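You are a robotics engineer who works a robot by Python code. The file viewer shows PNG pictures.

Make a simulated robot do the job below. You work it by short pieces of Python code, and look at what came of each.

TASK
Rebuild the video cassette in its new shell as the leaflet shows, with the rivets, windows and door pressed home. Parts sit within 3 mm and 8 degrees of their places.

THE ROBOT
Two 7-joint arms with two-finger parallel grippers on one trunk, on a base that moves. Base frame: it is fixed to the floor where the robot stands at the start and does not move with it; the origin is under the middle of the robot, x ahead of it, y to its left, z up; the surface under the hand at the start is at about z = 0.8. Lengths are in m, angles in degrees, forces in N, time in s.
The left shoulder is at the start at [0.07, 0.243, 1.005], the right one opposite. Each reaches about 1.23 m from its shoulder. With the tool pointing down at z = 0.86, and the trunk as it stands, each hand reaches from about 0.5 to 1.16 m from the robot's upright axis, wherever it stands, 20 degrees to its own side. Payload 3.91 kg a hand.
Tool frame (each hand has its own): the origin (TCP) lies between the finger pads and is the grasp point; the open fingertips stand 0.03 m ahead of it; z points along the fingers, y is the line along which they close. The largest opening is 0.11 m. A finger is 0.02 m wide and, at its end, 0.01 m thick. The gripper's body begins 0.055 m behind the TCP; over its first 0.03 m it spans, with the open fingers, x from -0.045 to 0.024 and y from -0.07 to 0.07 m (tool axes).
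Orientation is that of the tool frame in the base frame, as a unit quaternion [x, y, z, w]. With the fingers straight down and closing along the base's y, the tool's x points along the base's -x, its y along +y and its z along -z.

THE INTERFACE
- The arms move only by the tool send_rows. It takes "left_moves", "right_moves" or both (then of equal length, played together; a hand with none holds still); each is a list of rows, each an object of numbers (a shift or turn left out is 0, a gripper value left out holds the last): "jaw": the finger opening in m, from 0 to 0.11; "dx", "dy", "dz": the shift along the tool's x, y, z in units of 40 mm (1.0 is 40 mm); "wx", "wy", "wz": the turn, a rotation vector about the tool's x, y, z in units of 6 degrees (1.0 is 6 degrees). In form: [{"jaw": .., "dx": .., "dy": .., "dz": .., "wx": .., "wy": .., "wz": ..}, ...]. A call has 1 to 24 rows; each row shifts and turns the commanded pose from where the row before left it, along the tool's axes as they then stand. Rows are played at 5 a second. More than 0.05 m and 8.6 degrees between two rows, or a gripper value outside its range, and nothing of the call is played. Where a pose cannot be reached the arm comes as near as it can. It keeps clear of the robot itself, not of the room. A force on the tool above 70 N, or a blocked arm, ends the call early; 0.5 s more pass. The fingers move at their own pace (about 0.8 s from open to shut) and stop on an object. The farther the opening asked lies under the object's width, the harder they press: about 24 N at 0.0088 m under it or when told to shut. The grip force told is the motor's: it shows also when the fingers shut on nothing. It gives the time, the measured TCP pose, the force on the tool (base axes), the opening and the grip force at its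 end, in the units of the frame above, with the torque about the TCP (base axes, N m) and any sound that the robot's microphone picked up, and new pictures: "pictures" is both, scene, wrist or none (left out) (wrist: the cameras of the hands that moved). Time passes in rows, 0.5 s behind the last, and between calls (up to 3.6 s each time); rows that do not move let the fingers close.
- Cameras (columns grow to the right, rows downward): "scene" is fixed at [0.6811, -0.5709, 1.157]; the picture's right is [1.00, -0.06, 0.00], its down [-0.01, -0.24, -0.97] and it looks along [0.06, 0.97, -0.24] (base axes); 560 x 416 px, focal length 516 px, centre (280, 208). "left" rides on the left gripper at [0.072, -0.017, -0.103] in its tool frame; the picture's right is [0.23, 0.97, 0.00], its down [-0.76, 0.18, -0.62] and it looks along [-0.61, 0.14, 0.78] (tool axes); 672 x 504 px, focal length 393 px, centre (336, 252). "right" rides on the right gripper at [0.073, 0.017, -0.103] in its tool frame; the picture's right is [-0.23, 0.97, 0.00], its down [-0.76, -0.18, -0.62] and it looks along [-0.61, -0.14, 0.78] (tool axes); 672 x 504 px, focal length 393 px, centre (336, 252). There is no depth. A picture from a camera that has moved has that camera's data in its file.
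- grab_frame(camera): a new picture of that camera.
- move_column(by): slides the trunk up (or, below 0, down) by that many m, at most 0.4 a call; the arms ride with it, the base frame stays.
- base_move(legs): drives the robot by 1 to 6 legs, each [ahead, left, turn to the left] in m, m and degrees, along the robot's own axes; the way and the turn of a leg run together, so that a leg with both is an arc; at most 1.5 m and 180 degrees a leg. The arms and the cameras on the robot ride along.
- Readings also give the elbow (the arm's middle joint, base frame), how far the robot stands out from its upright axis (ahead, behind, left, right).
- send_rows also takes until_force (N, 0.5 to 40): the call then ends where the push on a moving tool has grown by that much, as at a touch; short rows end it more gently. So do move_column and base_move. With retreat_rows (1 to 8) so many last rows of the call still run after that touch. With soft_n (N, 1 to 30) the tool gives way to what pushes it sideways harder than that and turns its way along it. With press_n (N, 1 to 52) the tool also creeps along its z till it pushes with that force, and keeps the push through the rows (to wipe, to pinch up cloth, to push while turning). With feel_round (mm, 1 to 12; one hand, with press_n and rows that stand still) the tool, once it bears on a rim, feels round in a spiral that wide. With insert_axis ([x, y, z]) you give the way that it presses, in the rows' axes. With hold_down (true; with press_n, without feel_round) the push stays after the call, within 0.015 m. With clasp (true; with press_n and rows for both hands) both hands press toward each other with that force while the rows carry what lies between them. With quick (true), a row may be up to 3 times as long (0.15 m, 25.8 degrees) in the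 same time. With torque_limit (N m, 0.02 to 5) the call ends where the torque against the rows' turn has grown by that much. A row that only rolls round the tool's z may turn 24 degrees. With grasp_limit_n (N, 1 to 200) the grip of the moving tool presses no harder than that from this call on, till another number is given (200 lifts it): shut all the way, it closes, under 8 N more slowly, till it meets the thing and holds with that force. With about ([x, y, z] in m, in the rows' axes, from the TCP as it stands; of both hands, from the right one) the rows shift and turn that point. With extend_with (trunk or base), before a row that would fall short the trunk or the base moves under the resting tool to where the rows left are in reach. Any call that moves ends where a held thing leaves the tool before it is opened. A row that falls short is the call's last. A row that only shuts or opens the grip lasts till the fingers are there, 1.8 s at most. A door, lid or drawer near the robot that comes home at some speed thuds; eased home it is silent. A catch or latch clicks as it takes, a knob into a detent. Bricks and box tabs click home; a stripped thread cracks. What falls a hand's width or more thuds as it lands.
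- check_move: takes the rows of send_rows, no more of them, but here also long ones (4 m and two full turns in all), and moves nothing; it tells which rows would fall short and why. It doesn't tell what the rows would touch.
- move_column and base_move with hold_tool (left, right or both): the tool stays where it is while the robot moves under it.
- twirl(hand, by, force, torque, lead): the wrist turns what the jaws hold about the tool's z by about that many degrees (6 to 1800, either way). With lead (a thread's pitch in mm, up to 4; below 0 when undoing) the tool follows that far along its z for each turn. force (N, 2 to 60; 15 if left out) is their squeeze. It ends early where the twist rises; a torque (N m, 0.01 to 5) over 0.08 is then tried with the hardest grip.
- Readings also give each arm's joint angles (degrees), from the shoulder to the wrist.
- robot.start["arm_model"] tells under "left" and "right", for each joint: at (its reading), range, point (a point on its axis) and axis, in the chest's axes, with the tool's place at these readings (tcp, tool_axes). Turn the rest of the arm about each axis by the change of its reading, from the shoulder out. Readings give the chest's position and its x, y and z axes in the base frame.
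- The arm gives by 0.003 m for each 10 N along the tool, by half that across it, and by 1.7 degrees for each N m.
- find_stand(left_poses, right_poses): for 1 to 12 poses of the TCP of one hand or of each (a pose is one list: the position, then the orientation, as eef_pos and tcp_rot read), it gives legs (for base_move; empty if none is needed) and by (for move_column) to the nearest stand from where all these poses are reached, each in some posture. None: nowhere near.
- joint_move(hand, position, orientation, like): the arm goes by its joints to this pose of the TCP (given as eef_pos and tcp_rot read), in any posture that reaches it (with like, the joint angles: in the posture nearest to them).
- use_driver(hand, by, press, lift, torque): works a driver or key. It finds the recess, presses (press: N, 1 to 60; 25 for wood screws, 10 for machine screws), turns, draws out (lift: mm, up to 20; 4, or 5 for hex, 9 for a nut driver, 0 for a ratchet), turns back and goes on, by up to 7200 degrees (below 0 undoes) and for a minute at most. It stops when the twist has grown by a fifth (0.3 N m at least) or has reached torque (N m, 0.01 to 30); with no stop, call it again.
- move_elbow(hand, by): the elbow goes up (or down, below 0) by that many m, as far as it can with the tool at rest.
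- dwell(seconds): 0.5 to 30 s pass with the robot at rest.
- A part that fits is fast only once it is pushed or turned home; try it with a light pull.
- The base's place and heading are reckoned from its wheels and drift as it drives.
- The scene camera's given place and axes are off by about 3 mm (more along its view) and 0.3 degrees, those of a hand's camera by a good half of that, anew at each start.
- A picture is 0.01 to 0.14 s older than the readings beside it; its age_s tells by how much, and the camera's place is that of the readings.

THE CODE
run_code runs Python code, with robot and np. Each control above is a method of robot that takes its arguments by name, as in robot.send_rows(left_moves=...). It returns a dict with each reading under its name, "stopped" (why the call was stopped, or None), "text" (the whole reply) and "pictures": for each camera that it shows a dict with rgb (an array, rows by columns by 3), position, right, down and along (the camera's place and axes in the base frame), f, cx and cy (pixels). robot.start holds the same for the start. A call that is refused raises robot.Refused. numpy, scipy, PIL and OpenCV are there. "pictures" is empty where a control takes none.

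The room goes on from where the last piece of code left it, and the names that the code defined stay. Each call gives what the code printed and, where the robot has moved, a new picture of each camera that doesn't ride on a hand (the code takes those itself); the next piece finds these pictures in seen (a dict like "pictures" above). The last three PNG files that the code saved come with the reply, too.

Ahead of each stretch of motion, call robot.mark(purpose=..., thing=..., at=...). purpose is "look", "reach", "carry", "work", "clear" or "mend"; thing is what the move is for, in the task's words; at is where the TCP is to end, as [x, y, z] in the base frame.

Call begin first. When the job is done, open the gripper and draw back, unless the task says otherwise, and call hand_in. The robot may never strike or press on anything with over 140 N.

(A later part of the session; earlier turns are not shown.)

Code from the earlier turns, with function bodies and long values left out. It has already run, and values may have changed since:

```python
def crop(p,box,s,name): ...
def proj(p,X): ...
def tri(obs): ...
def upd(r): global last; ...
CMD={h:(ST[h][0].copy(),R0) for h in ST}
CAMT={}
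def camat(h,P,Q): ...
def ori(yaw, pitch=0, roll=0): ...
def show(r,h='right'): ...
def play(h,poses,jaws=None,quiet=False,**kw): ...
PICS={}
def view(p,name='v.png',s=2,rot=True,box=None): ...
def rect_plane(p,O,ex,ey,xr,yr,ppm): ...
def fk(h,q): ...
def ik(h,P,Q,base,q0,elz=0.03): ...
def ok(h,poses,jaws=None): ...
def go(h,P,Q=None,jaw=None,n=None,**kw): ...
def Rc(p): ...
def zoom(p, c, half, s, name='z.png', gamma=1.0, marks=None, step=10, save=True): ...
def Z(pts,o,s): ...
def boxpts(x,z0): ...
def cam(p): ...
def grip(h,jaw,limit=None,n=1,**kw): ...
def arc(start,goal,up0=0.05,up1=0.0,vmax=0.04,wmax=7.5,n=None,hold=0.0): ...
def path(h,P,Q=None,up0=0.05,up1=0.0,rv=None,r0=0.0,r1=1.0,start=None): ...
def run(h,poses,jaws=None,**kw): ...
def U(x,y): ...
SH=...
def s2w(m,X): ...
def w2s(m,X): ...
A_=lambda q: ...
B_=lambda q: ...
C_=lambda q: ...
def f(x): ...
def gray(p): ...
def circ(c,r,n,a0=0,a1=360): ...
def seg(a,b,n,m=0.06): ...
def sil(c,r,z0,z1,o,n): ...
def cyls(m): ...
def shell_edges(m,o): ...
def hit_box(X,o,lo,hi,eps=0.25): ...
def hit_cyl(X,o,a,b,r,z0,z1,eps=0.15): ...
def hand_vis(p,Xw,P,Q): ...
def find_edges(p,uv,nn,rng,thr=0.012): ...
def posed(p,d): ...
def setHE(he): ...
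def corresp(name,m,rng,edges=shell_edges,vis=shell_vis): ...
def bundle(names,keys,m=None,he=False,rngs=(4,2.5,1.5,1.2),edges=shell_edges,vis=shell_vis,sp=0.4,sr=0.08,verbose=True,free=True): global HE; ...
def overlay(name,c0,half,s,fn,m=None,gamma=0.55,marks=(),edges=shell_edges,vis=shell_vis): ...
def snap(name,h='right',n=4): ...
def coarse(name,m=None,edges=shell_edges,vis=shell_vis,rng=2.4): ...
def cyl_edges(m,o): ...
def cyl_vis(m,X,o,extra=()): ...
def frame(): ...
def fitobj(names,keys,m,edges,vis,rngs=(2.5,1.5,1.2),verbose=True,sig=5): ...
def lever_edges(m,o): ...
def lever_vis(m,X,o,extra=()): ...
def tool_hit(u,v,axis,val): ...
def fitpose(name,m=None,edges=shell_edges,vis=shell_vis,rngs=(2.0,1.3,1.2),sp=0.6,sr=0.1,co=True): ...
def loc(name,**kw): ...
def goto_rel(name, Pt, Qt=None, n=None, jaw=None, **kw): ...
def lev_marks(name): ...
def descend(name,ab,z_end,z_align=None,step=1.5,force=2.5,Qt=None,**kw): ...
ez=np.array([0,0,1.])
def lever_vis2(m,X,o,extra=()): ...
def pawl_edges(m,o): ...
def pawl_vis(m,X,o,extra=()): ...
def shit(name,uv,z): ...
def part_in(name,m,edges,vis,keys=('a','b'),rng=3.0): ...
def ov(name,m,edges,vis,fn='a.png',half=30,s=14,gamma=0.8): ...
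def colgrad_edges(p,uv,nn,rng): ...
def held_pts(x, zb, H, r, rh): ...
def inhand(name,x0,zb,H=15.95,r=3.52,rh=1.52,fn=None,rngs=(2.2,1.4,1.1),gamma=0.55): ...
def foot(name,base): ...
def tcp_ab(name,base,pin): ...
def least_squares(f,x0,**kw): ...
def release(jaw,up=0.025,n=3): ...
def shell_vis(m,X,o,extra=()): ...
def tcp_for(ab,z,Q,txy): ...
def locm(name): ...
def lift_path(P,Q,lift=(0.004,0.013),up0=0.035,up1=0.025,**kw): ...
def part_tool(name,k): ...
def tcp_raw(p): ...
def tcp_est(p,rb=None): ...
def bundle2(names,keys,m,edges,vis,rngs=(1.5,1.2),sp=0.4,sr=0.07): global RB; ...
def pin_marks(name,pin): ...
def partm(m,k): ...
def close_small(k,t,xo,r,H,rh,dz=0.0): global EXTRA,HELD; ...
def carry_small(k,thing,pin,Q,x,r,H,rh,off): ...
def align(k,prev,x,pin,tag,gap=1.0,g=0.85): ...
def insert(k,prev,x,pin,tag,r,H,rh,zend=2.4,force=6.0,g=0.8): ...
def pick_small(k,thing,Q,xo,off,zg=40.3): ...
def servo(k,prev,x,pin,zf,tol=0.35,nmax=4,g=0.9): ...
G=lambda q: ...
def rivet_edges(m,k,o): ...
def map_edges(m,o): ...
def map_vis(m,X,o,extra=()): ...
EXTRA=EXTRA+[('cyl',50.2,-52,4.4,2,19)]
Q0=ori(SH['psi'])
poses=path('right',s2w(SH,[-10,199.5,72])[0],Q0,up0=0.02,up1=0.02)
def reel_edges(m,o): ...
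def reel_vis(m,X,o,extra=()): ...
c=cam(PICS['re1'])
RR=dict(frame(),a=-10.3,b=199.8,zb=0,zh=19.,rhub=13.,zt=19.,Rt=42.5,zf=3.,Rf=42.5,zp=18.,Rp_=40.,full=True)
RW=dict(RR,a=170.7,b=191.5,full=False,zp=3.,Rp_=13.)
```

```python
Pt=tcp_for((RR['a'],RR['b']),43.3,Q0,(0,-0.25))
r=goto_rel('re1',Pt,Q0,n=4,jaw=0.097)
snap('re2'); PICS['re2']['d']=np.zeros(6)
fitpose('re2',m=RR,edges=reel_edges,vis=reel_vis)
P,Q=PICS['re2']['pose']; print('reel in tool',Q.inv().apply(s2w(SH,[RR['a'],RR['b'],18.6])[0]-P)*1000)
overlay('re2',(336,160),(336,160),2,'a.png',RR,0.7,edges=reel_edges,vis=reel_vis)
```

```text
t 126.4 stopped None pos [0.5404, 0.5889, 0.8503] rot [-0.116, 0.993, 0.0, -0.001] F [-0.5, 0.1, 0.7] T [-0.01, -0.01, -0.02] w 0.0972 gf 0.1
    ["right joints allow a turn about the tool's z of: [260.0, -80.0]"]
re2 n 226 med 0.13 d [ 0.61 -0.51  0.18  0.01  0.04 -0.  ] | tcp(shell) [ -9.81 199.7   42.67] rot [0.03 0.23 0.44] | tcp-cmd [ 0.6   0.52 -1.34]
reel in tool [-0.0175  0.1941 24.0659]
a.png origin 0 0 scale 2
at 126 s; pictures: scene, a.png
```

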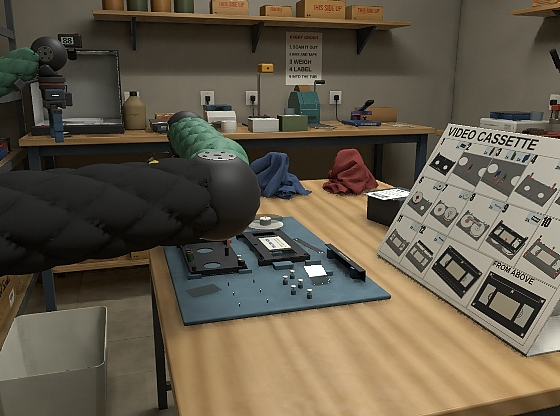

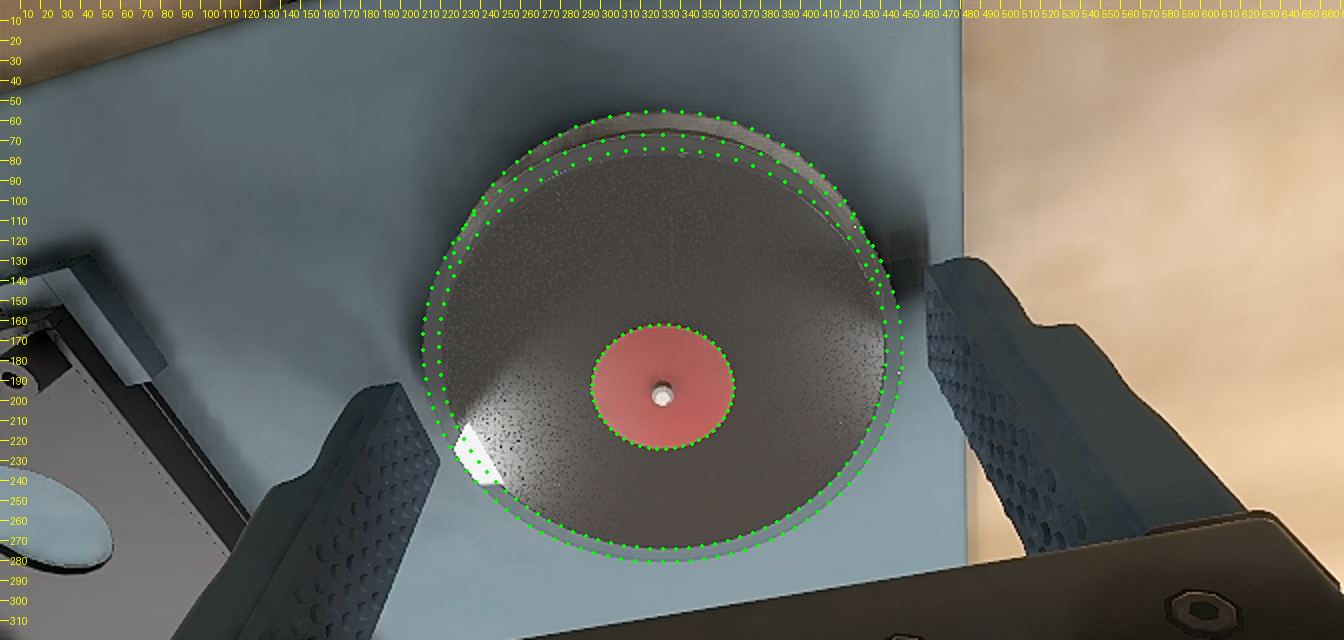

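```python
Pc,Qc=CMD['right']; Pn=Pc+ez*0.001
r=play('right',[(Pn,Qc)]*2,[None,0.0],grasp_limit_n=14)
snap('re3'); fitpose('re3',m=RR,edges=reel_edges,vis=reel_vis)
P,Q=PICS['re3']['pose']; print('reel in tool',Q.inv().apply(s2w(SH,[RR['a'],RR['b'],0])[0]-P)*1000)
zoom(PICS['re3'],(336,160),(336,160),2,'a.png',gamma=0.7)
```

```text
t 127.4 stopped None pos [0.5405, 0.5889, 0.8506] rot [-0.117, 0.993, 0.004, 0.0] F [0.9, -0.1, -0.1] T [0.01, 0.02, -0.04] w 0.086 gf 14.0
    ["right joints allow a turn about the tool's z of: [260.0, -80.0]"]
re3 n 216 med 0.13 d [-0.54 -0.41  0.01  0.06  0.04 -0.  ] | tcp(shell) [-10.66 199.88  42.97] rot [-0.4   0.11  0.38] | tcp-cmd [-0.28  0.5  -2.04]
reel in tool [-0.8616 -0.3007 42.972 ]
a.png origin 0 0 scale 2
at 127 s; pictures: scene, a.png
```

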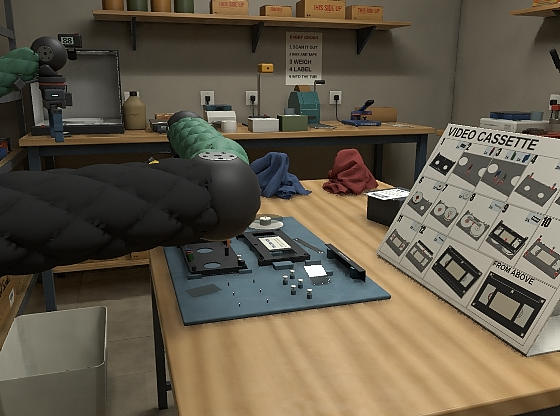

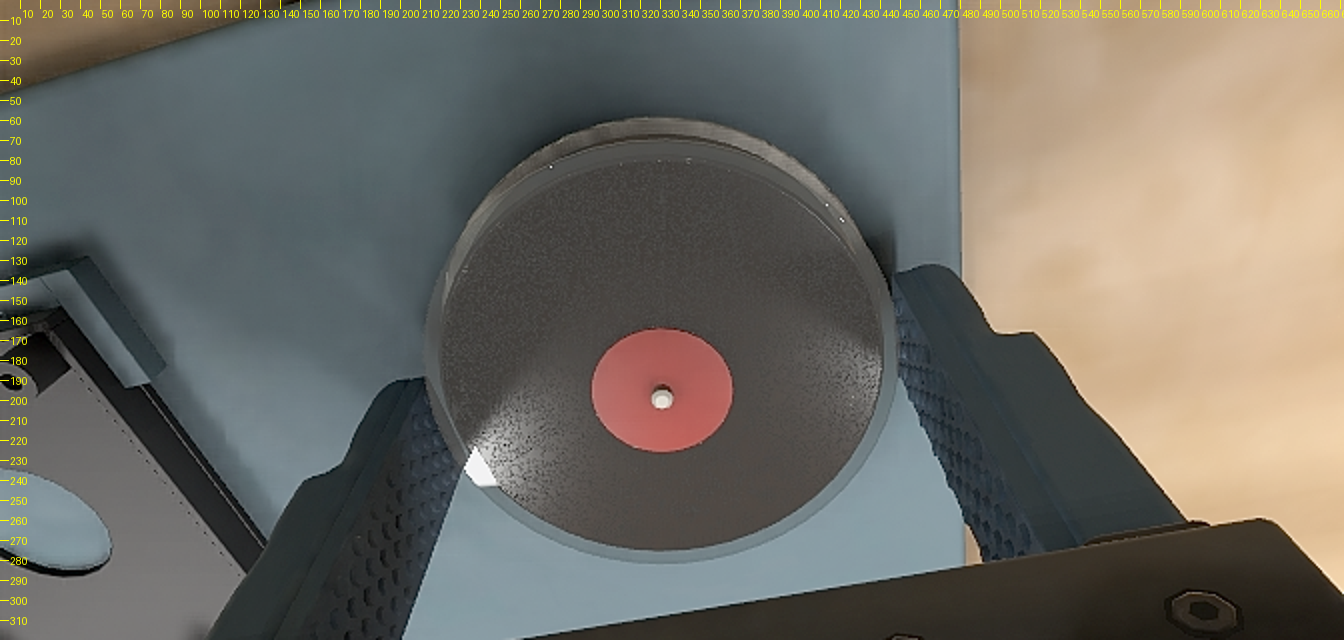

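```python
rb=np.array([-0.86,-0.3,42.97]); hub=(0,SH['Bh'])
robot.mark(purpose='carry',thing='full reel (red hub)',at=tcp_for(hub,43,Q0,rb).tolist())
poses=lift_path(tcp_for(hub,43+24,Q0,rb),Q0,lift=(0.004,0.014),up0=0.03,up1=0.012); poses.append(poses[-1]); print([round(w2s(SH,q[0])[0][2]-43) for q in poses])
r=run('right',poses)
HELD=[((-45,-44,22),(44,44,44))]
loc('re4',vis=shell_vis)
def reel_inhand(name,RM,rb):
    p=PICS[name]; P,Q=p['pose']; f_=foot(name,rb); m=dict(RM,a=f_[0],b=f_[1])
    for k in ('zh','zt','zf','zp'): m[k]=RM[k]+f_[2]
    h=p['held']; p['held']=[]; fitobj([name],['a','b'],m,reel_edges,reel_vis); p['held']=h
    print('expected',f_.round(2),'seen',round(m['a'],2),round(m['b'],2)); return m
m=reel_inhand('re4',RR,rb)
c=cam(PICS['re4']); o=w2s(SH,c['position'])[0]; X,_=reel_edges(m,o)
overlay('re4',(336,160),(336,160),2,'a.png',vis=shell_vis,marks=[(proj(c,s2w(m,X[reel_vis(m,X,o)])),(255,255,0))])
```

```text
[6, 16, 37, 40, 39, 35, 24, 24]
t 129.5 stopped None pos [0.5847, 0.4402, 0.8746] rot [-0.117, 0.993, -0.001, 0.0] F [0.3, 0.1, -1.0] T [0.01, 0.02, 0.0] w 0.086 gf 13.0
    ["right joints allow a turn about the tool's z of: [260.0, -80.0]"]
re4 n 155 med 0.1 d [-0.7  -0.44 -0.11 -0.02 -0.01  0.  ] | tcp(shell) [-1.95 45.44 67.8 ] rot [0.19 0.06 0.36] | tcp-cmd [-1.1 -0.1  0.8]
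{'a': -1.21, 'b': 45.12} [(197, np.float64(0.29))]
expected [-1.13 44.99 24.83] seen -1.21 45.12
a.png origin 0 0 scale 2
at 129 s; pictures: scene, a.png
```

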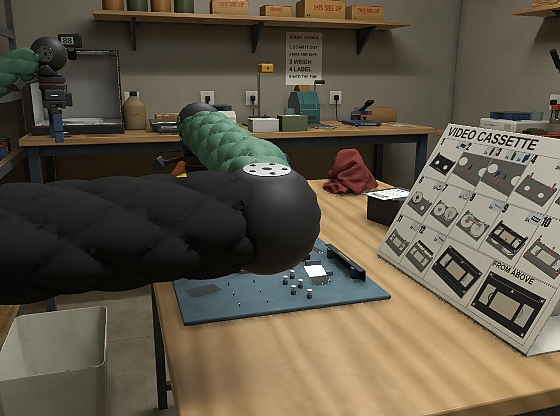

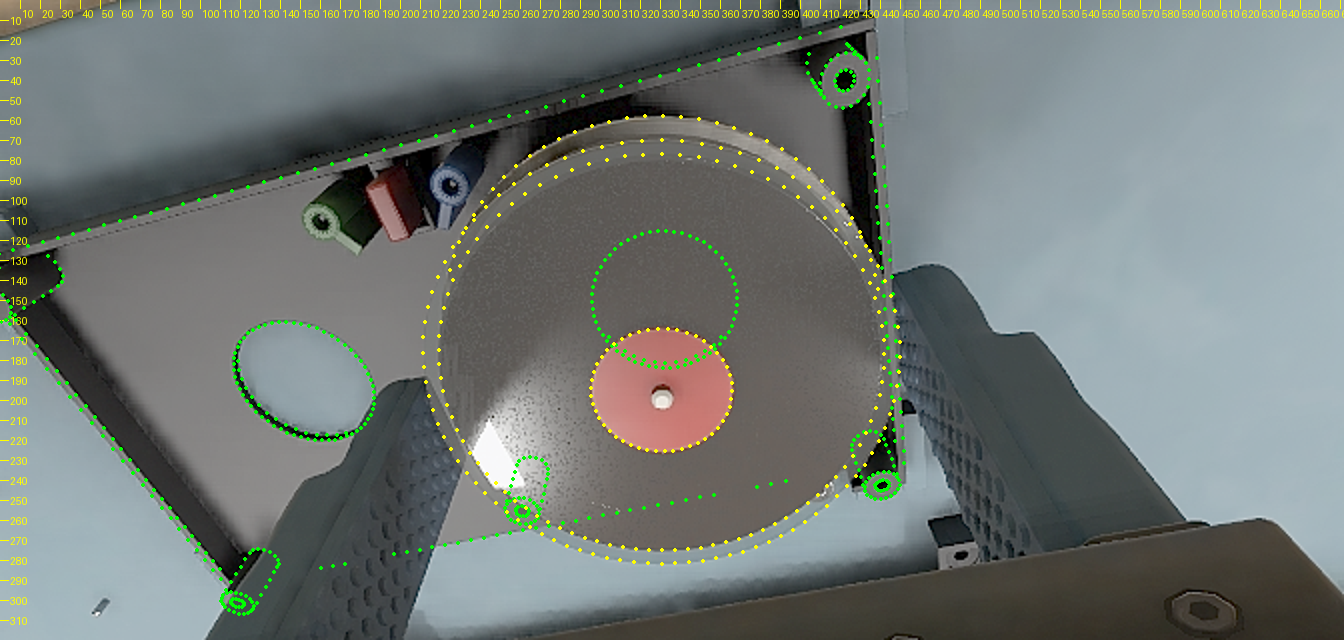

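```python
tg=(0.25,SH['Bh'])
ab=tcp_ab('re4',rb,tg)
r=descend('re4',ab,43+11.5,z_align=43+21,step=3.5,force=4)
loc('re5',vis=shell_vis); m=reel_inhand('re5',RR,rb)
e=np.array([m['a'],m['b']])-tg; print(e)
if r['stopped'] is None and np.linalg.norm(e)<1.6:
    cur=w2s(SH,PICS['re5']['pose'][0])[0]
    r=descend('re5',cur[:2]-0.7*e,43-0.6,z_align=cur[2]-1,step=2.2,force=4)
    loc('re6',vis=shell_vis); m=reel_inhand('re6',RR,rb)
```

```text
t 130.7 stopped None pos [0.5866, 0.4394, 0.8597] rot [-0.117, 0.993, -0.001, 0.0] F [-0.5, 0.5, -0.9] T [-0.01, 0.02, 0.02] w 0.086 gf 13.4
    ["right joints allow a turn about the tool's z of: [260.0, -80.0]"]
re5 n 167 med 0.13 d [ 0.17 -0.12  0.78 -0.   -0.07 -0.01] | tcp(shell) [ 0.22 43.67 53.49] rot [0.22 0.07 0.38] | tcp-cmd [ 0.08 -1.63 -0.21]
{'a': 0.99, 'b': 43.37} [(193, np.float64(0.32))]
expected [ 1.02 43.2  10.52] seen 0.99 43.37
[ 0.7448 -1.6121]
at 131 s; pictures: scene
```

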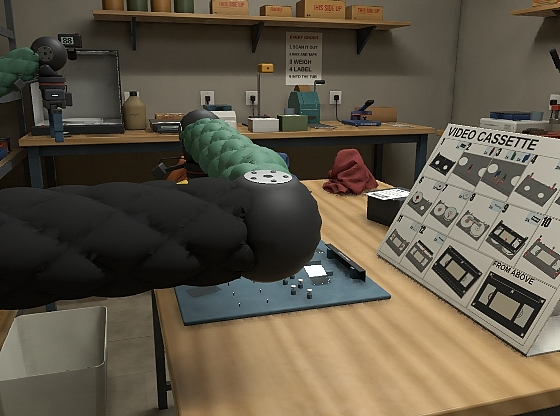

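```python
cur=w2s(SH,PICS['re5']['pose'][0])[0]
r=descend('re5',cur[:2]-0.85*e,43+3.6,z_align=cur[2]-1,step=2.2,force=4)
loc('re6',vis=shell_vis); m=reel_inhand('re6',RR,rb); e=np.array([m['a'],m['b']])-(0,SH['Bh']); print(e)
if r['stopped'] is None and np.linalg.norm(e)<1.5:
    cur=w2s(SH,PICS['re6']['pose'][0])[0]
    r=descend('re6',cur[:2]-0.7*e,43-1.2,z_align=cur[2]-0.3,step=1.5,force=4)
    loc('re7',vis=shell_vis); m=reel_inhand('re7',RR,rb)
```

```text
t 131.8 stopped None pos [0.5851, 0.4424, 0.8542] rot [-0.117, 0.993, -0.001, 0.0] F [-0.5, 0.1, -1.0] T [0.0, 0.03, 0.0] w 0.086 gf 13.8
    ["right joints allow a turn about the tool's z of: [260.0, -80.0]"]
re6 n 164 med 0.1 d [ 0.84 -1.54  0.38  0.02 -0.07 -0.02] | tcp(shell) [ 0.12 45.63 46.81] rot [0.19 0.06 0.38] | tcp-cmd [ 0.46 -0.93  0.  ]
{'a': 0.91, 'b': 45.35} [(190, np.float64(0.37))]
expected [ 0.94 45.18  3.84] seen 0.91 45.35
[0.9139 0.3632]
t 133.6 stopped stopped in row 5 (right hand): the force on the tool changed by as much as was asked; the commanded pose now lies on the row's line, as far along as the tool got pos [0.5844, 0.441, 0.8506] rot [-0.117, 0.993, -0.001, 0.0] F [0.9, 0.0, -0.6] T [0.02, 0.0, -0.02] w 0.086 gf 13.4
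    ["right joints allow a turn about the tool's z of: [260.0, -80.0]", "stopped in row 5 (right hand): the force on the tool changed by as much as was asked; the commanded pose now lies on the row's line, as far along as the tool got"]
re7 n 174 med 0.12 d [ 1.04 -0.16  0.3   0.05 -0.08 -0.02] | tcp(shell) [-0.18 45.53 43.42] rot [0.17 0.09 0.37] | tcp-cmd [1.45 0.02 0.41]
{'a': 0.58, 'b': 45.3} [(188, np.float64(0.3))]
expected [ 0.61 45.1   0.45] seen 0.58 45.3
at 134 s; pictures: scene
```

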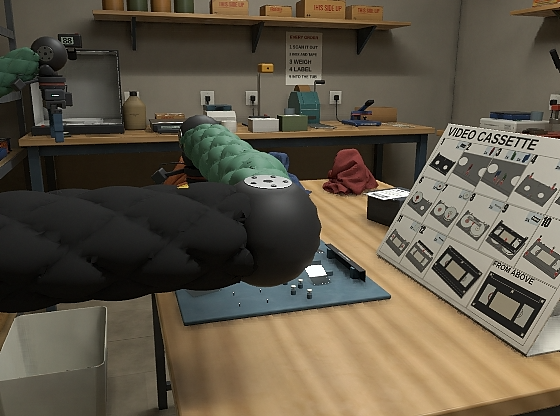

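```python
robot.mark(purpose='clear',thing='full reel (red hub)',at=(CMD['right'][0]+ez*0.02).tolist())
r=release(0.098,0.02,n=2)
HELD=[]; EXTRA=EXTRA+[('cyl',0.4,45.2,44.5,2,19.5)]
loc('re8',vis=shell_vis); RRs=dict(RR,a=0.5,b=45.2); fitobj(['re8'],['a','b','zh','zt','zf','zp'],RRs,reel_edges,reel_vis)
Q7=ori(SH['psi']-70)
robot.mark(purpose='reach',thing='empty reel (white hub)',at=s2w(SH,[RW['a'],RW['b'],43])[0].tolist())
poses=path('right',s2w(SH,[RW['a'],RW['b'],66])[0],Q7,up0=0.02,up1=0.025); print(len(poses))
r=run('right',poses,jaws=0.104)
snap('rw1'); PICS['rw1']['d']=np.zeros(6)
RW.update(zh=19.3,zt=18.6,Rt=43.15,zf=3.0,Rf=43.05,zp=3.5,Rp_=13.0,rhub=12.95)
mm,t=part_in('rw1',RW,reel_edges,reel_vis)
overlay('rw1',(336,160),(336,160),2,'a.png',mm,0.7,edges=reel_edges,vis=reel_vis)
```

```text
t 135.2 stopped None pos [0.5844, 0.4399, 0.8697] rot [-0.117, 0.993, -0.001, 0.0] F [-1.4, 0.2, 0.6] T [-0.02, -0.02, 0.0] w 0.0978 gf 0.1
    ["right joints allow a turn about the tool's z of: [260.0, -80.0]"]
re8 n 329 med 0.13 d [ 0.07  0.03  0.78  0.01 -0.08 -0.04] | tcp(shell) [-1.63 45.25 63.69] rot [0.21 0.02 0.41] | tcp-cmd [ 0.1  -0.59  0.69]
{'a': 0.02, 'b': 45.25, 'zh': 19.48, 'zt': 18.34, 'zf': 5.56, 'zp': 16.91} [(200, np.float64(0.2))]
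11
t 137.9 stopped None pos [0.716, 0.624, 0.8734] rot [0.47, 0.883, -0.003, 0.0] F [-0.5, 1.0, 0.7] T [0.01, -0.02, 0.03] w 0.1039 gf 0.1
    ["right joints allow a turn about the tool's z of: [210.0, -120.0]"]
{'a': 168.24, 'b': 193.66} [(257, np.float64(0.33))]
base in tool [ 0.73 -0.41 65.94] tcp-cmd [-0.32  1.24 -0.07]
a.png origin 0 0 scale 2
at 138 s; pictures: scene, a.png
```

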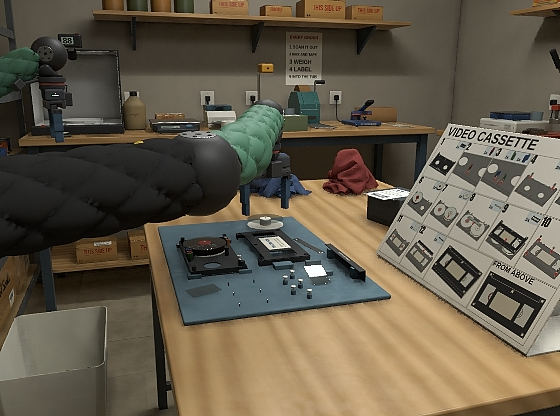

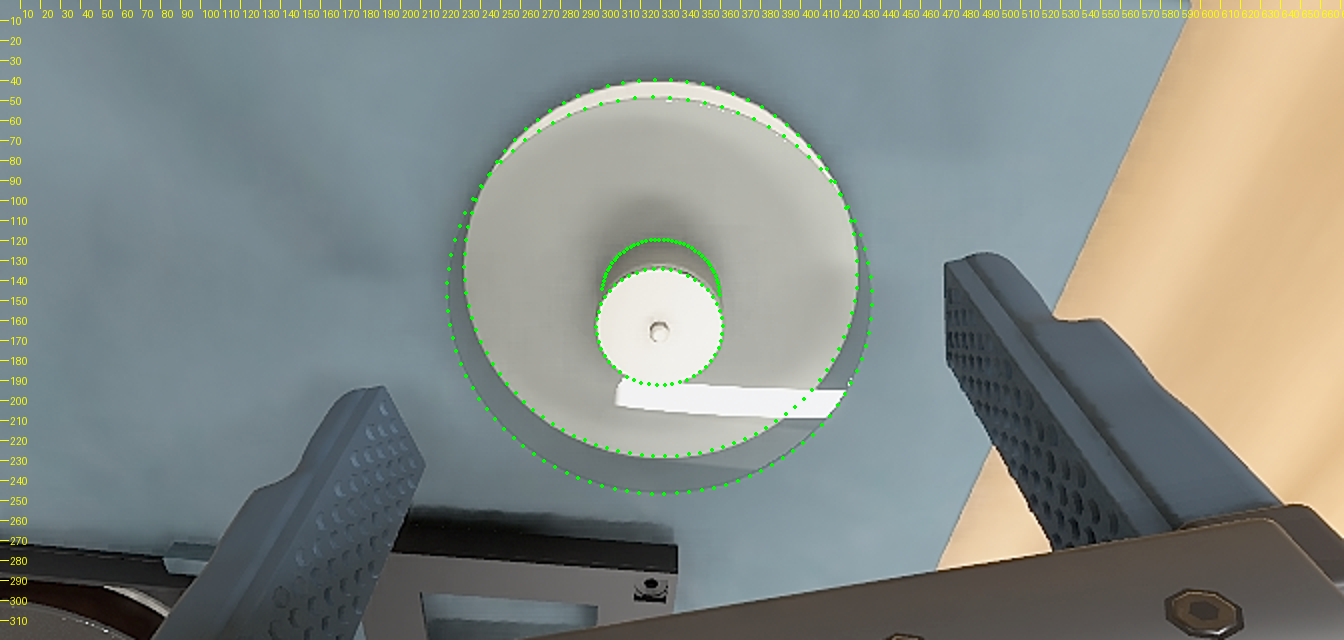

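```python
RW.update(a=mm['a'],b=mm['b'])
r=goto_rel('rw1',tcp_for((RW['a'],RW['b']),43.8,Q7,(0,-0.25)),Q7,n=4,jaw=0.096)
snap('rw2'); fitpose('rw2',m=RW,edges=reel_edges,vis=reel_vis)
P,Q=PICS['rw2']['pose']; t=Q.inv().apply(s2w(SH,[RW['a'],RW['b'],0])[0]-P)*1000; print('reel in tool',t)
if abs(t[0])<2 and abs(t[1])<2 and 42.6<t[2]<45:
    r=grip('right',0.0,limit=14)
    snap('rw3'); fitpose('rw3',m=RW,edges=reel_edges,vis=reel_vis)
    P,Q=PICS['rw3']['pose']; rb=Q.inv().apply(s2w(SH,[RW['a'],RW['b'],0])[0]-P)*1000; print('reel in tool',rb)
    overlay('rw3',(336,160),(336,160),2,'a.png',RW,0.7,edges=reel_edges,vis=reel_vis)
```

```text
t 139.2 stopped None pos [0.7154, 0.6258, 0.8503] rot [0.473, 0.881, 0.004, 0.0] F [-0.5, 0.0, 0.0] T [0.0, -0.02, -0.01] w 0.0958 gf 0.0
    ["right joints allow a turn about the tool's z of: [210.0, -120.0]"]
rw2 n 244 med 0.3 d [-0.93  0.24 -0.19  0.11  0.04 -0.  ] | tcp(shell) [168.11 194.7   43.03] rot [-0.55  0.16 70.25] | tcp-cmd [-0.9   2.09 -0.84]
reel in tool [-1.3388 -0.4847 43.0178]
t 140.0 stopped None pos [0.7153, 0.626, 0.8505] rot [0.473, 0.881, 0.003, 0.0] F [0.4, -0.3, 0.1] T [0.0, -0.03, -0.02] w 0.0855 gf 13.4
    ["right joints allow a turn about the tool's z of: [210.0, -120.0]"]
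rw3 n 218 med 0.34 d [-1.51 -0.39 -0.39  0.11  0.07 -0.  ] | tcp(shell) [168.12 194.02  42.83] rot [-0.38  0.22 70.25] | tcp-cmd [-0.73  1.43 -1.03]
reel in tool [-0.6648 -0.1443 42.8302]
a.png origin 0 0 scale 2
at 140 s; pictures: scene, a.png
```

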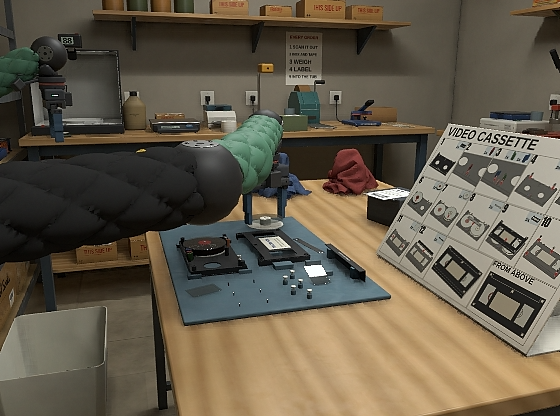

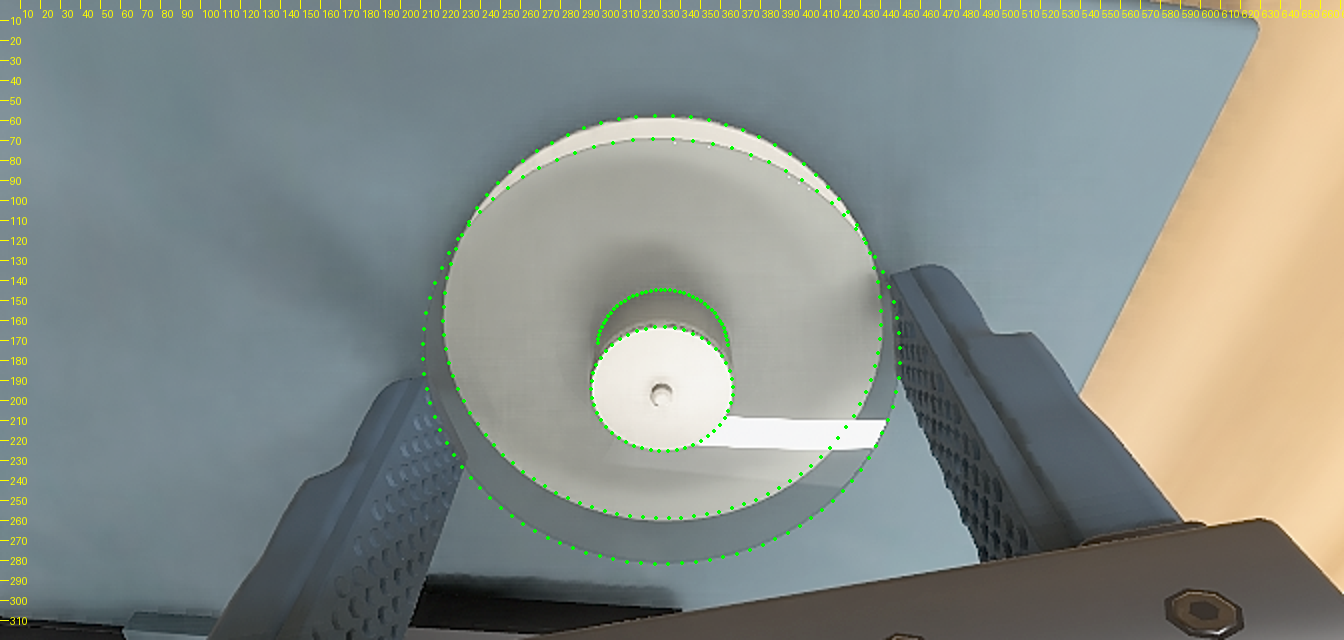

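```python
hub=(0,-SH['Bh'])
robot.mark(purpose='carry',thing='empty reel (white hub)',at=tcp_for(hub,43,Q7,rb).tolist())
poses=lift_path(tcp_for(hub,43+26,Q7,rb),Q7,lift=(0.005,0.018),up0=0.045,up1=0.022); poses.append(poses[-1]); print([round(w2s(SH,q[0])[0][2]-43) for q in poses])
r=run('right',poses)
HELD=[((-43,-43,22),(42,43,44))]
loc('rw4',vis=shell_vis)
m=reel_inhand('rw4',RW,rb)
c=cam(PICS['rw4']); o=w2s(SH,c['position'])[0]; X,_=reel_edges(m,o)
overlay('rw4',(336,160),(336,160),2,'a.png',vis=shell_vis,marks=[(proj(c,s2w(m,X[reel_vis(m,X,o)])),(255,255,0))])
```

```text
[6, 19, 38, 51, 55, 55, 54, 52, 49, 46, 40, 26, 26]
t 142.9 stopped None pos [0.6079, 0.3549, 0.8767] rot [0.473, 0.881, -0.001, -0.001] F [0.5, 0.1, -0.3] T [0.04, 0.0, -0.01] w 0.0855 gf 12.5
    ["right joints allow a turn about the tool's z of: [190.0, -150.0]"]
rw4 n 27 med 0.1 d [ 1.12 -0.85 -0.09 -0.02 -0.04 -0.05] | tcp(shell) [  2.46 -43.63  68.81] rot [ 0.03  0.16 70.27] | tcp-cmd [ 2.32  1.26 -0.19]
{'a': 2.5, 'b': -44.1} [(212, np.float64(0.23))]
expected [  2.44 -44.25  25.98] seen 2.5 -44.1
a.png origin 0 0 scale 2
at 143 s; pictures: scene, a.png
```

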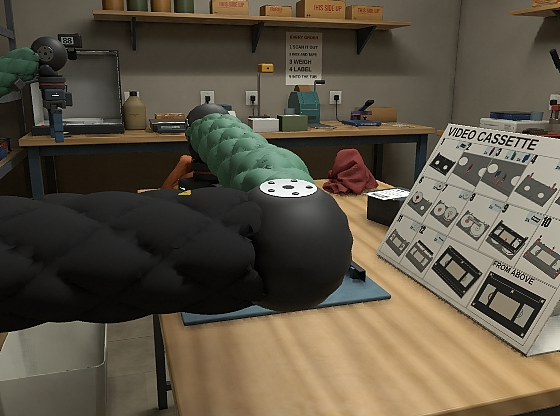

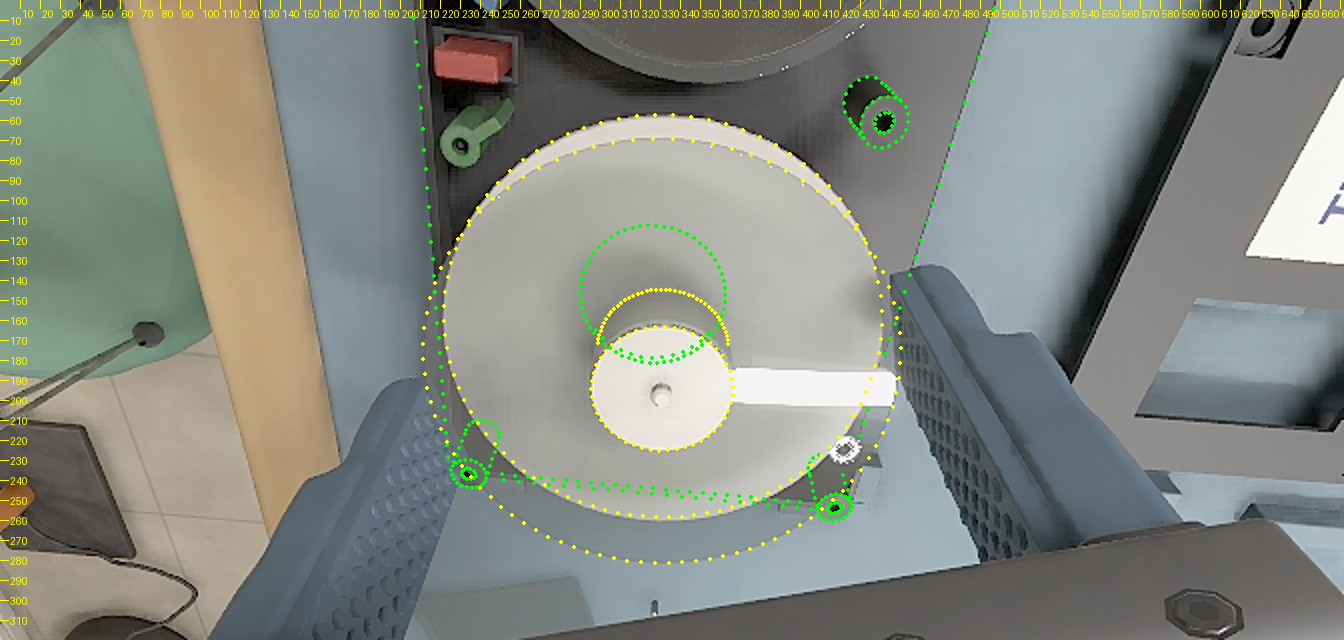

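```python
def hand_vis(p,Xw,P,Q):
    X=Q.inv().apply(Xw-P)*1000; o=CAMT['right'][0]*1000; w=p['w']*500; h=np.zeros(len(X),bool)
    for sg in (1,-1):
        for (y0,y1,z0,z1,xx) in [(w-2,w+14,5,31.5,11.5),(w-2,w+19,-60,14,12.5)]:
            h|=hit_box(X,o,(-xx,min(sg*y0,sg*y1),z0),(xx,max(sg*y0,sg*y1),z1),0)
    F=np.array([1,1,-1.])
    for e in p.get('held',[]):
        h|=hit_cyl(X*F,o*F,e[1],e[2],e[3],-e[5],-e[4],0) if e[0]=='cyl' else hit_box(X,o,e[0],e[1],0)
    uv=proj(camat('right',P,Q),Xw)
    h|=uv[:,1]>(347-uv[:,0]*0.1425-8); h|=(uv[:,0]<4)|(uv[:,0]>667)|(uv[:,1]<4)
    return ~h
HELD=[('cyl',-0.7,-0.2,44.3,38.5,41),('cyl',-0.7,-0.2,14,22,41)]; PICS['rw4']['held']=list(HELD)
fitpose('rw4',vis=shell_vis); m=reel_inhand('rw4',RW,rb)
tg=np.array([0.2,-SH['Bh']]); e=np.array([m['a'],m['b']])-tg; cur=w2s(SH,PICS['rw4']['pose'][0])[0]
r=descend('rw4',cur[:2]-e,43+11.5,z_align=43+21,step=3.2,force=4)
loc('rw5',vis=shell_vis); m=reel_inhand('rw5',RW,rb); e=np.array([m['a'],m['b']])-tg; print(e)
if r['stopped'] is None and np.linalg.norm(e)<2.5:
    cur=w2s(SH,PICS['rw5']['pose'][0])[0]
    r=descend('rw5',cur[:2]-0.85*e,43+3.6,z_align=cur[2]-1,step=2.2,force=4)
    loc('rw6',vis=shell_vis); m=reel_inhand('rw6',RW,rb); e=np.array([m['a'],m['b']])-hub; print(e)
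```

```text
rw4 n 117 med 0.15 d [ 1.18 -0.88  0.1  -0.08 -0.02 -0.06] | tcp(shell) [  2.51 -43.66  69.01] rot [ 0.1   0.16 70.28] | tcp-cmd [2.37 1.24 0.01]
{'a': 2.53, 'b': -44.16} [(207, np.float64(0.23))]
expected [  2.46 -44.33  26.18] seen 2.53 -44.16
t 144.2 stopped None pos [0.605, 0.3551, 0.8619] rot [0.473, 0.881, 0.0, -0.001] F [0.1, -0.6, 0.5] T [-0.01, 0.0, -0.02] w 0.0855 gf 13.5
    ["right joints allow a turn about the tool's z of: [190.0, -150.0]"]
rw5 n 173 med 0.16 d [ 0.99 -1.41 -0.11 -0.13 -0.03 -0.01] | tcp(shell) [ -0.61 -44.06  54.42] rot [ 0.13  0.21 70.27] | tcp-cmd [ 1.51  1.46 -0.07]
{'a': -0.61, 'b': -44.57} [(211, np.float64(0.26))]
expected [ -0.7  -44.73  11.59] seen -0.61 -44.57
[-0.8087  0.4137]
t 145.7 stopped None pos [0.6074, 0.3528, 0.8539] rot [0.473, 0.881, 0.0, -0.001] F [0.1, 0.2, -0.5] T [0.03, 0.0, 0.01] w 0.0855 gf 12.8
    ["right joints allow a turn about the tool's z of: [190.0, -150.0]"]
rw6 n 151 med 0.19 d [ 0.98 -0.29 -0.19 -0.12  0.   -0.03] | tcp(shell) [  1.01 -45.34  46.47] rot [ 0.11  0.17 70.25] | tcp-cmd [ 2.64  0.79 -0.21]
{'a': 1.05, 'b': -45.85} [(211, np.float64(0.29))]
expected [  0.96 -46.     3.64] seen 1.05 -45.85
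[ 1.0487 -0.8721]
at 146 s; pictures: scene
```

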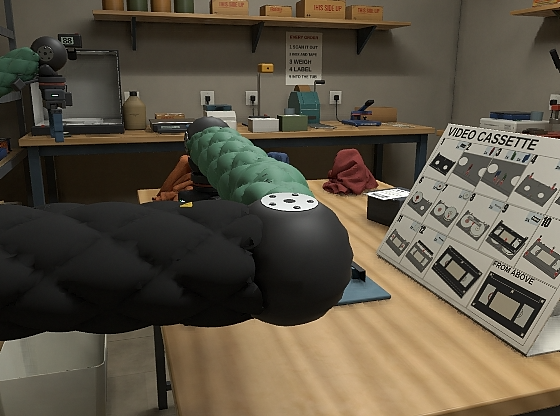

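```python
cur=w2s(SH,PICS['rw6']['pose'][0])[0]
r=descend('rw6',cur[:2]-0.85*e,43-1.2,z_align=cur[2]-0.2,step=1.4,force=4)
loc('rw7',vis=shell_vis); m=reel_inhand('rw7',RW,rb)
c=cam(PICS['rw7']); o=w2s(SH,c['position'])[0]; X,_=reel_edges(m,o)
overlay('rw7',(336,160),(336,160),2,'a.png',vis=shell_vis,marks=[(proj(c,s2w(m,X[reel_vis(m,X,o)])),(255,255,0))])
```

```text
t 147.0 stopped None pos [0.6053, 0.3534, 0.8499] rot [0.473, 0.881, -0.001, -0.002] F [-1.9, 0.0, 2.6] T [-0.06, 0.2, -0.03] w 0.0855 gf 12.7
    ["right joints allow a turn about the tool's z of: [190.0, -150.0]"]
rw7 n 144 med 0.16 d [ 1.08 -0.26  0.33 -0.13 -0.04 -0.01] | tcp(shell) [ -0.58 -44.19  43.11] rot [ 0.2   0.28 70.28] | tcp-cmd [1.86 1.02 1.1 ]
{'a': -0.63, 'b': -44.7} [(212, np.float64(0.33))]
expected [ -0.74 -44.86   0.28] seen -0.63 -44.7
a.png origin 0 0 scale 2
at 147 s; pictures: scene, a.png
```

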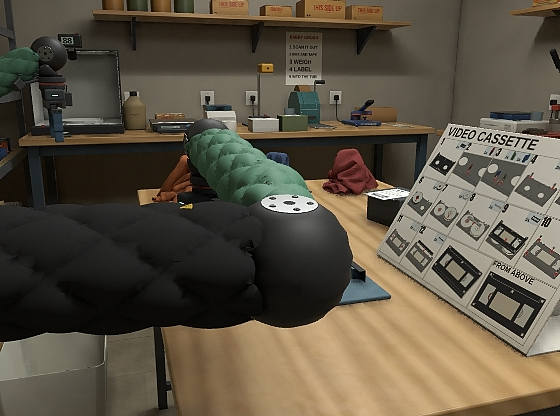

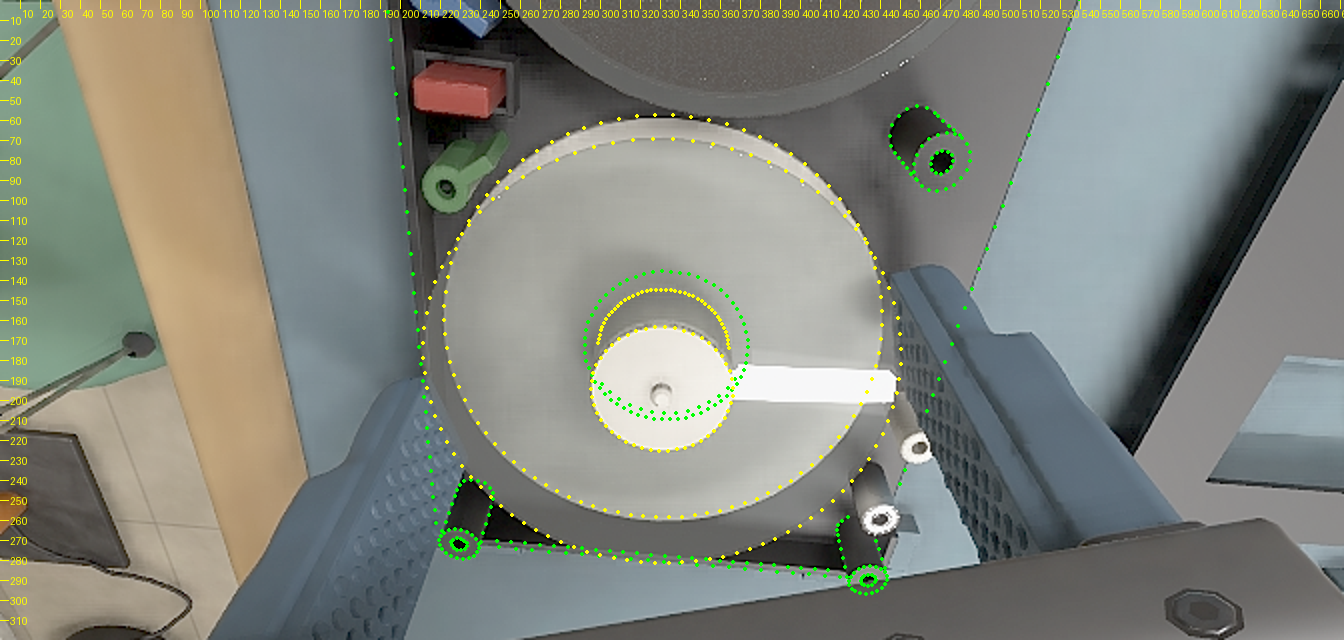

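```python
robot.mark(purpose='clear',thing='empty reel (white hub)',at=(CMD['right'][0]+ez*0.024).tolist())
r=release(0.096,0.024,n=2)
HELD=[]; EXTRA=EXTRA+[('cyl',-0.4,-44.8,44.0,2,4),('cyl',-0.4,-44.8,14,2,22)]
loc('rw8',vis=shell_vis); RWs=dict(RW,a=-0.5,b=-44.8); fitobj(['rw8'],['a','b','zh','zt','zf'],RWs,reel_edges,reel_vis)
zoom(PICS['red2'],(335,215),(65,60),8,'a.png',gamma=0.8)
zoom(PICS['red3'],(235,195),(35,35),14,'b.png',gamma=0.8)
```

```text
t 148.4 stopped None pos [0.6052, 0.3535, 0.8731] rot [0.471, 0.882, -0.002, 0.0] F [-0.1, -0.4, 0.5] T [0.02, 0.02, 0.01] w 0.096 gf 0.0
    ["right joints allow a turn about the tool's z of: [190.0, -150.0]"]
rw8 n 223 med 0.15 d [ 0.53 -0.34  0.13 -0.06  0.06 -0.05] | tcp(shell) [ -1.11 -43.88  65.72] rot [ 0.28  0.21 70.05] | tcp-cmd [ 1.27  1.19 -0.29]
{'a': -0.9, 'b': -44.42, 'zh': 19.47, 'zt': 18.68, 'zf': 4.27} [(252, np.float64(0.17))]
a.png origin 270 155 scale 8
b.png origin 200 160 scale 14
at 148 s; pictures: scene, a.png, b.png
```

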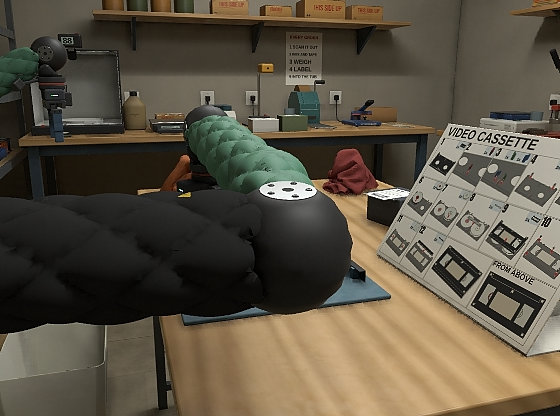

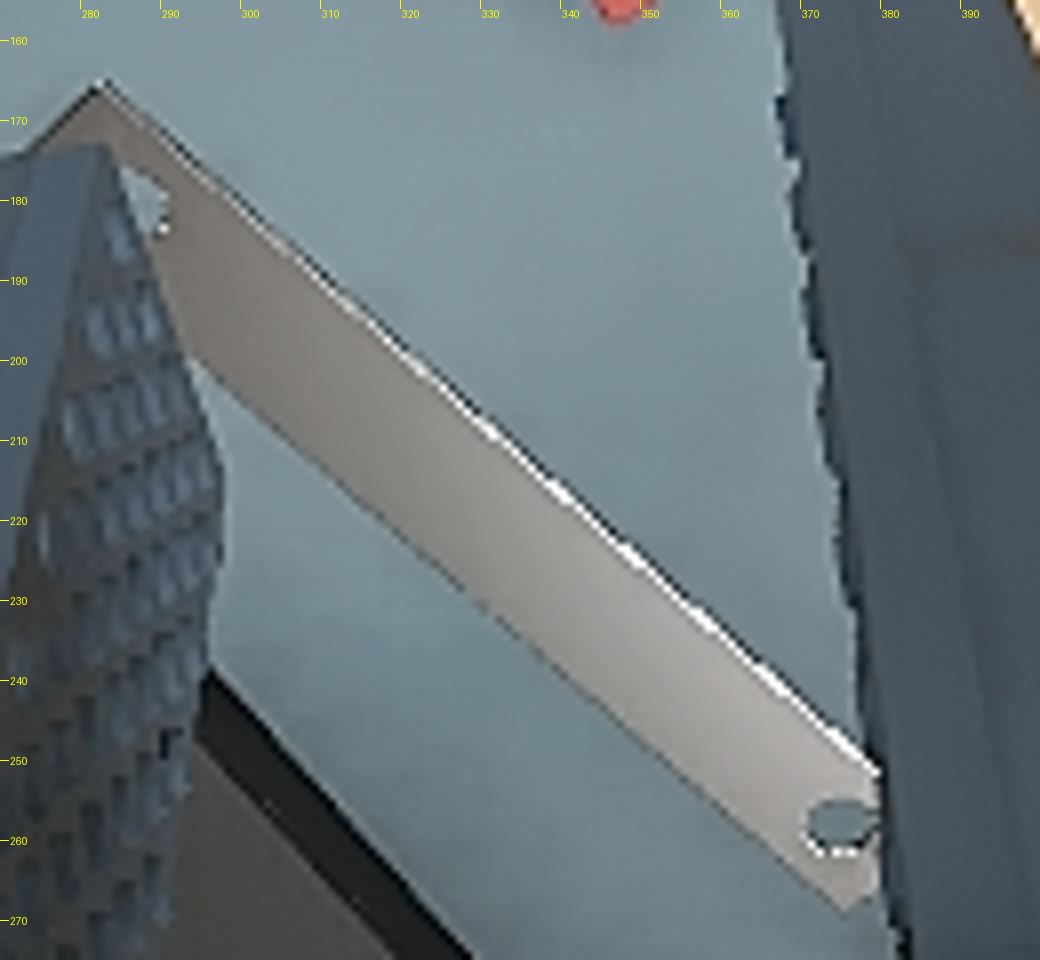

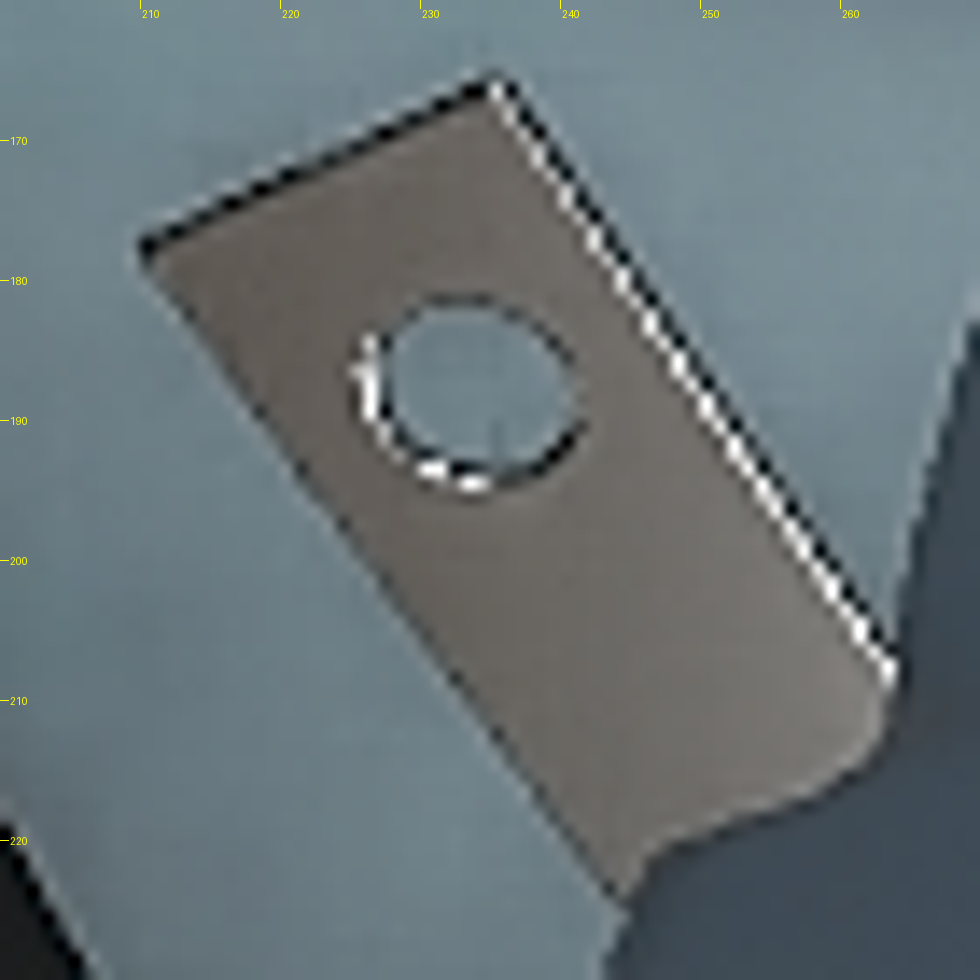

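```python
def rect_frame(m):
    a=np.radians(m['th']); return np.array([np.cos(a),np.sin(a),0]),np.array([-np.sin(a),np.cos(a),0]),np.array([m['a'],m['b'],m['zb']+m['H']])
def spring_edges(m,o):
    ex,ey,c=rect_frame(m); E=[]
    for sg in (1,-1):
        E+=[seg(c-ex*m['L']/2+sg*ey*m['W']/2,c+ex*m['L']/2+sg*ey*m['W']/2,50,0.02),seg(c+sg*ex*m['L']/2-ey*m['W']/2,c+sg*ex*m['L']/2+ey*m['W']/2,10,0.1),circ(c+sg*ex*m['D']/2,m['rh'],24)]
    return np.vstack([e[0] for e in E]),np.vstack([e[1] for e in E])
allvis=lambda m,X,o,extra=():np.ones(len(X),bool)
A=shit('red2',(286,180.7),0.5);B=shit('red2',(375,258),0.5); print(A,B,np.linalg.norm(A-B))
PICS['red3'].pop('pose',None); PICS['red3']['d']=np.zeros(6); print(shit('red3',(234,187.8),0.5))
SP=dict(frame(),a=(A[0]+B[0])/2,b=(A[1]+B[1])/2,zb=-0.2,H=0.8,th=np.degrees(np.arctan2(*(A-B)[1::-1])),L=108,W=14,D=90,rh=3.3)
fitobj(['red2'],['a','b','th','L','W','D','rh'],SP,spring_edges,allvis)
overlay('red2',(335,215),(65,60),8,'a.png',SP,0.8,edges=spring_edges,vis=allvis)
# upper shell outline nearby
print([shit('red2',U(*q),20).round(0) for q in [(1126,492),(1398,280),(1003,345)]])
```

```text
[206.8608  65.515    0.5   ] [224.9377 -22.5433   0.5   ] 89.89466207885967
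[207.5984  65.8405   0.5   ]
{'a': 216.14, 'b': 21.41, 'th': 101.72, 'L': 108.06, 'W': 13.32, 'D': 90.12, 'rh': 3.36} [(74, np.float64(0.17))]
a.png origin 270 155 scale 8
[array([193., 120.,  20.]), array([ 88., 115.,  20.]), array([192.,  75.,  20.])]
at 148 s; pictures: a.png
```

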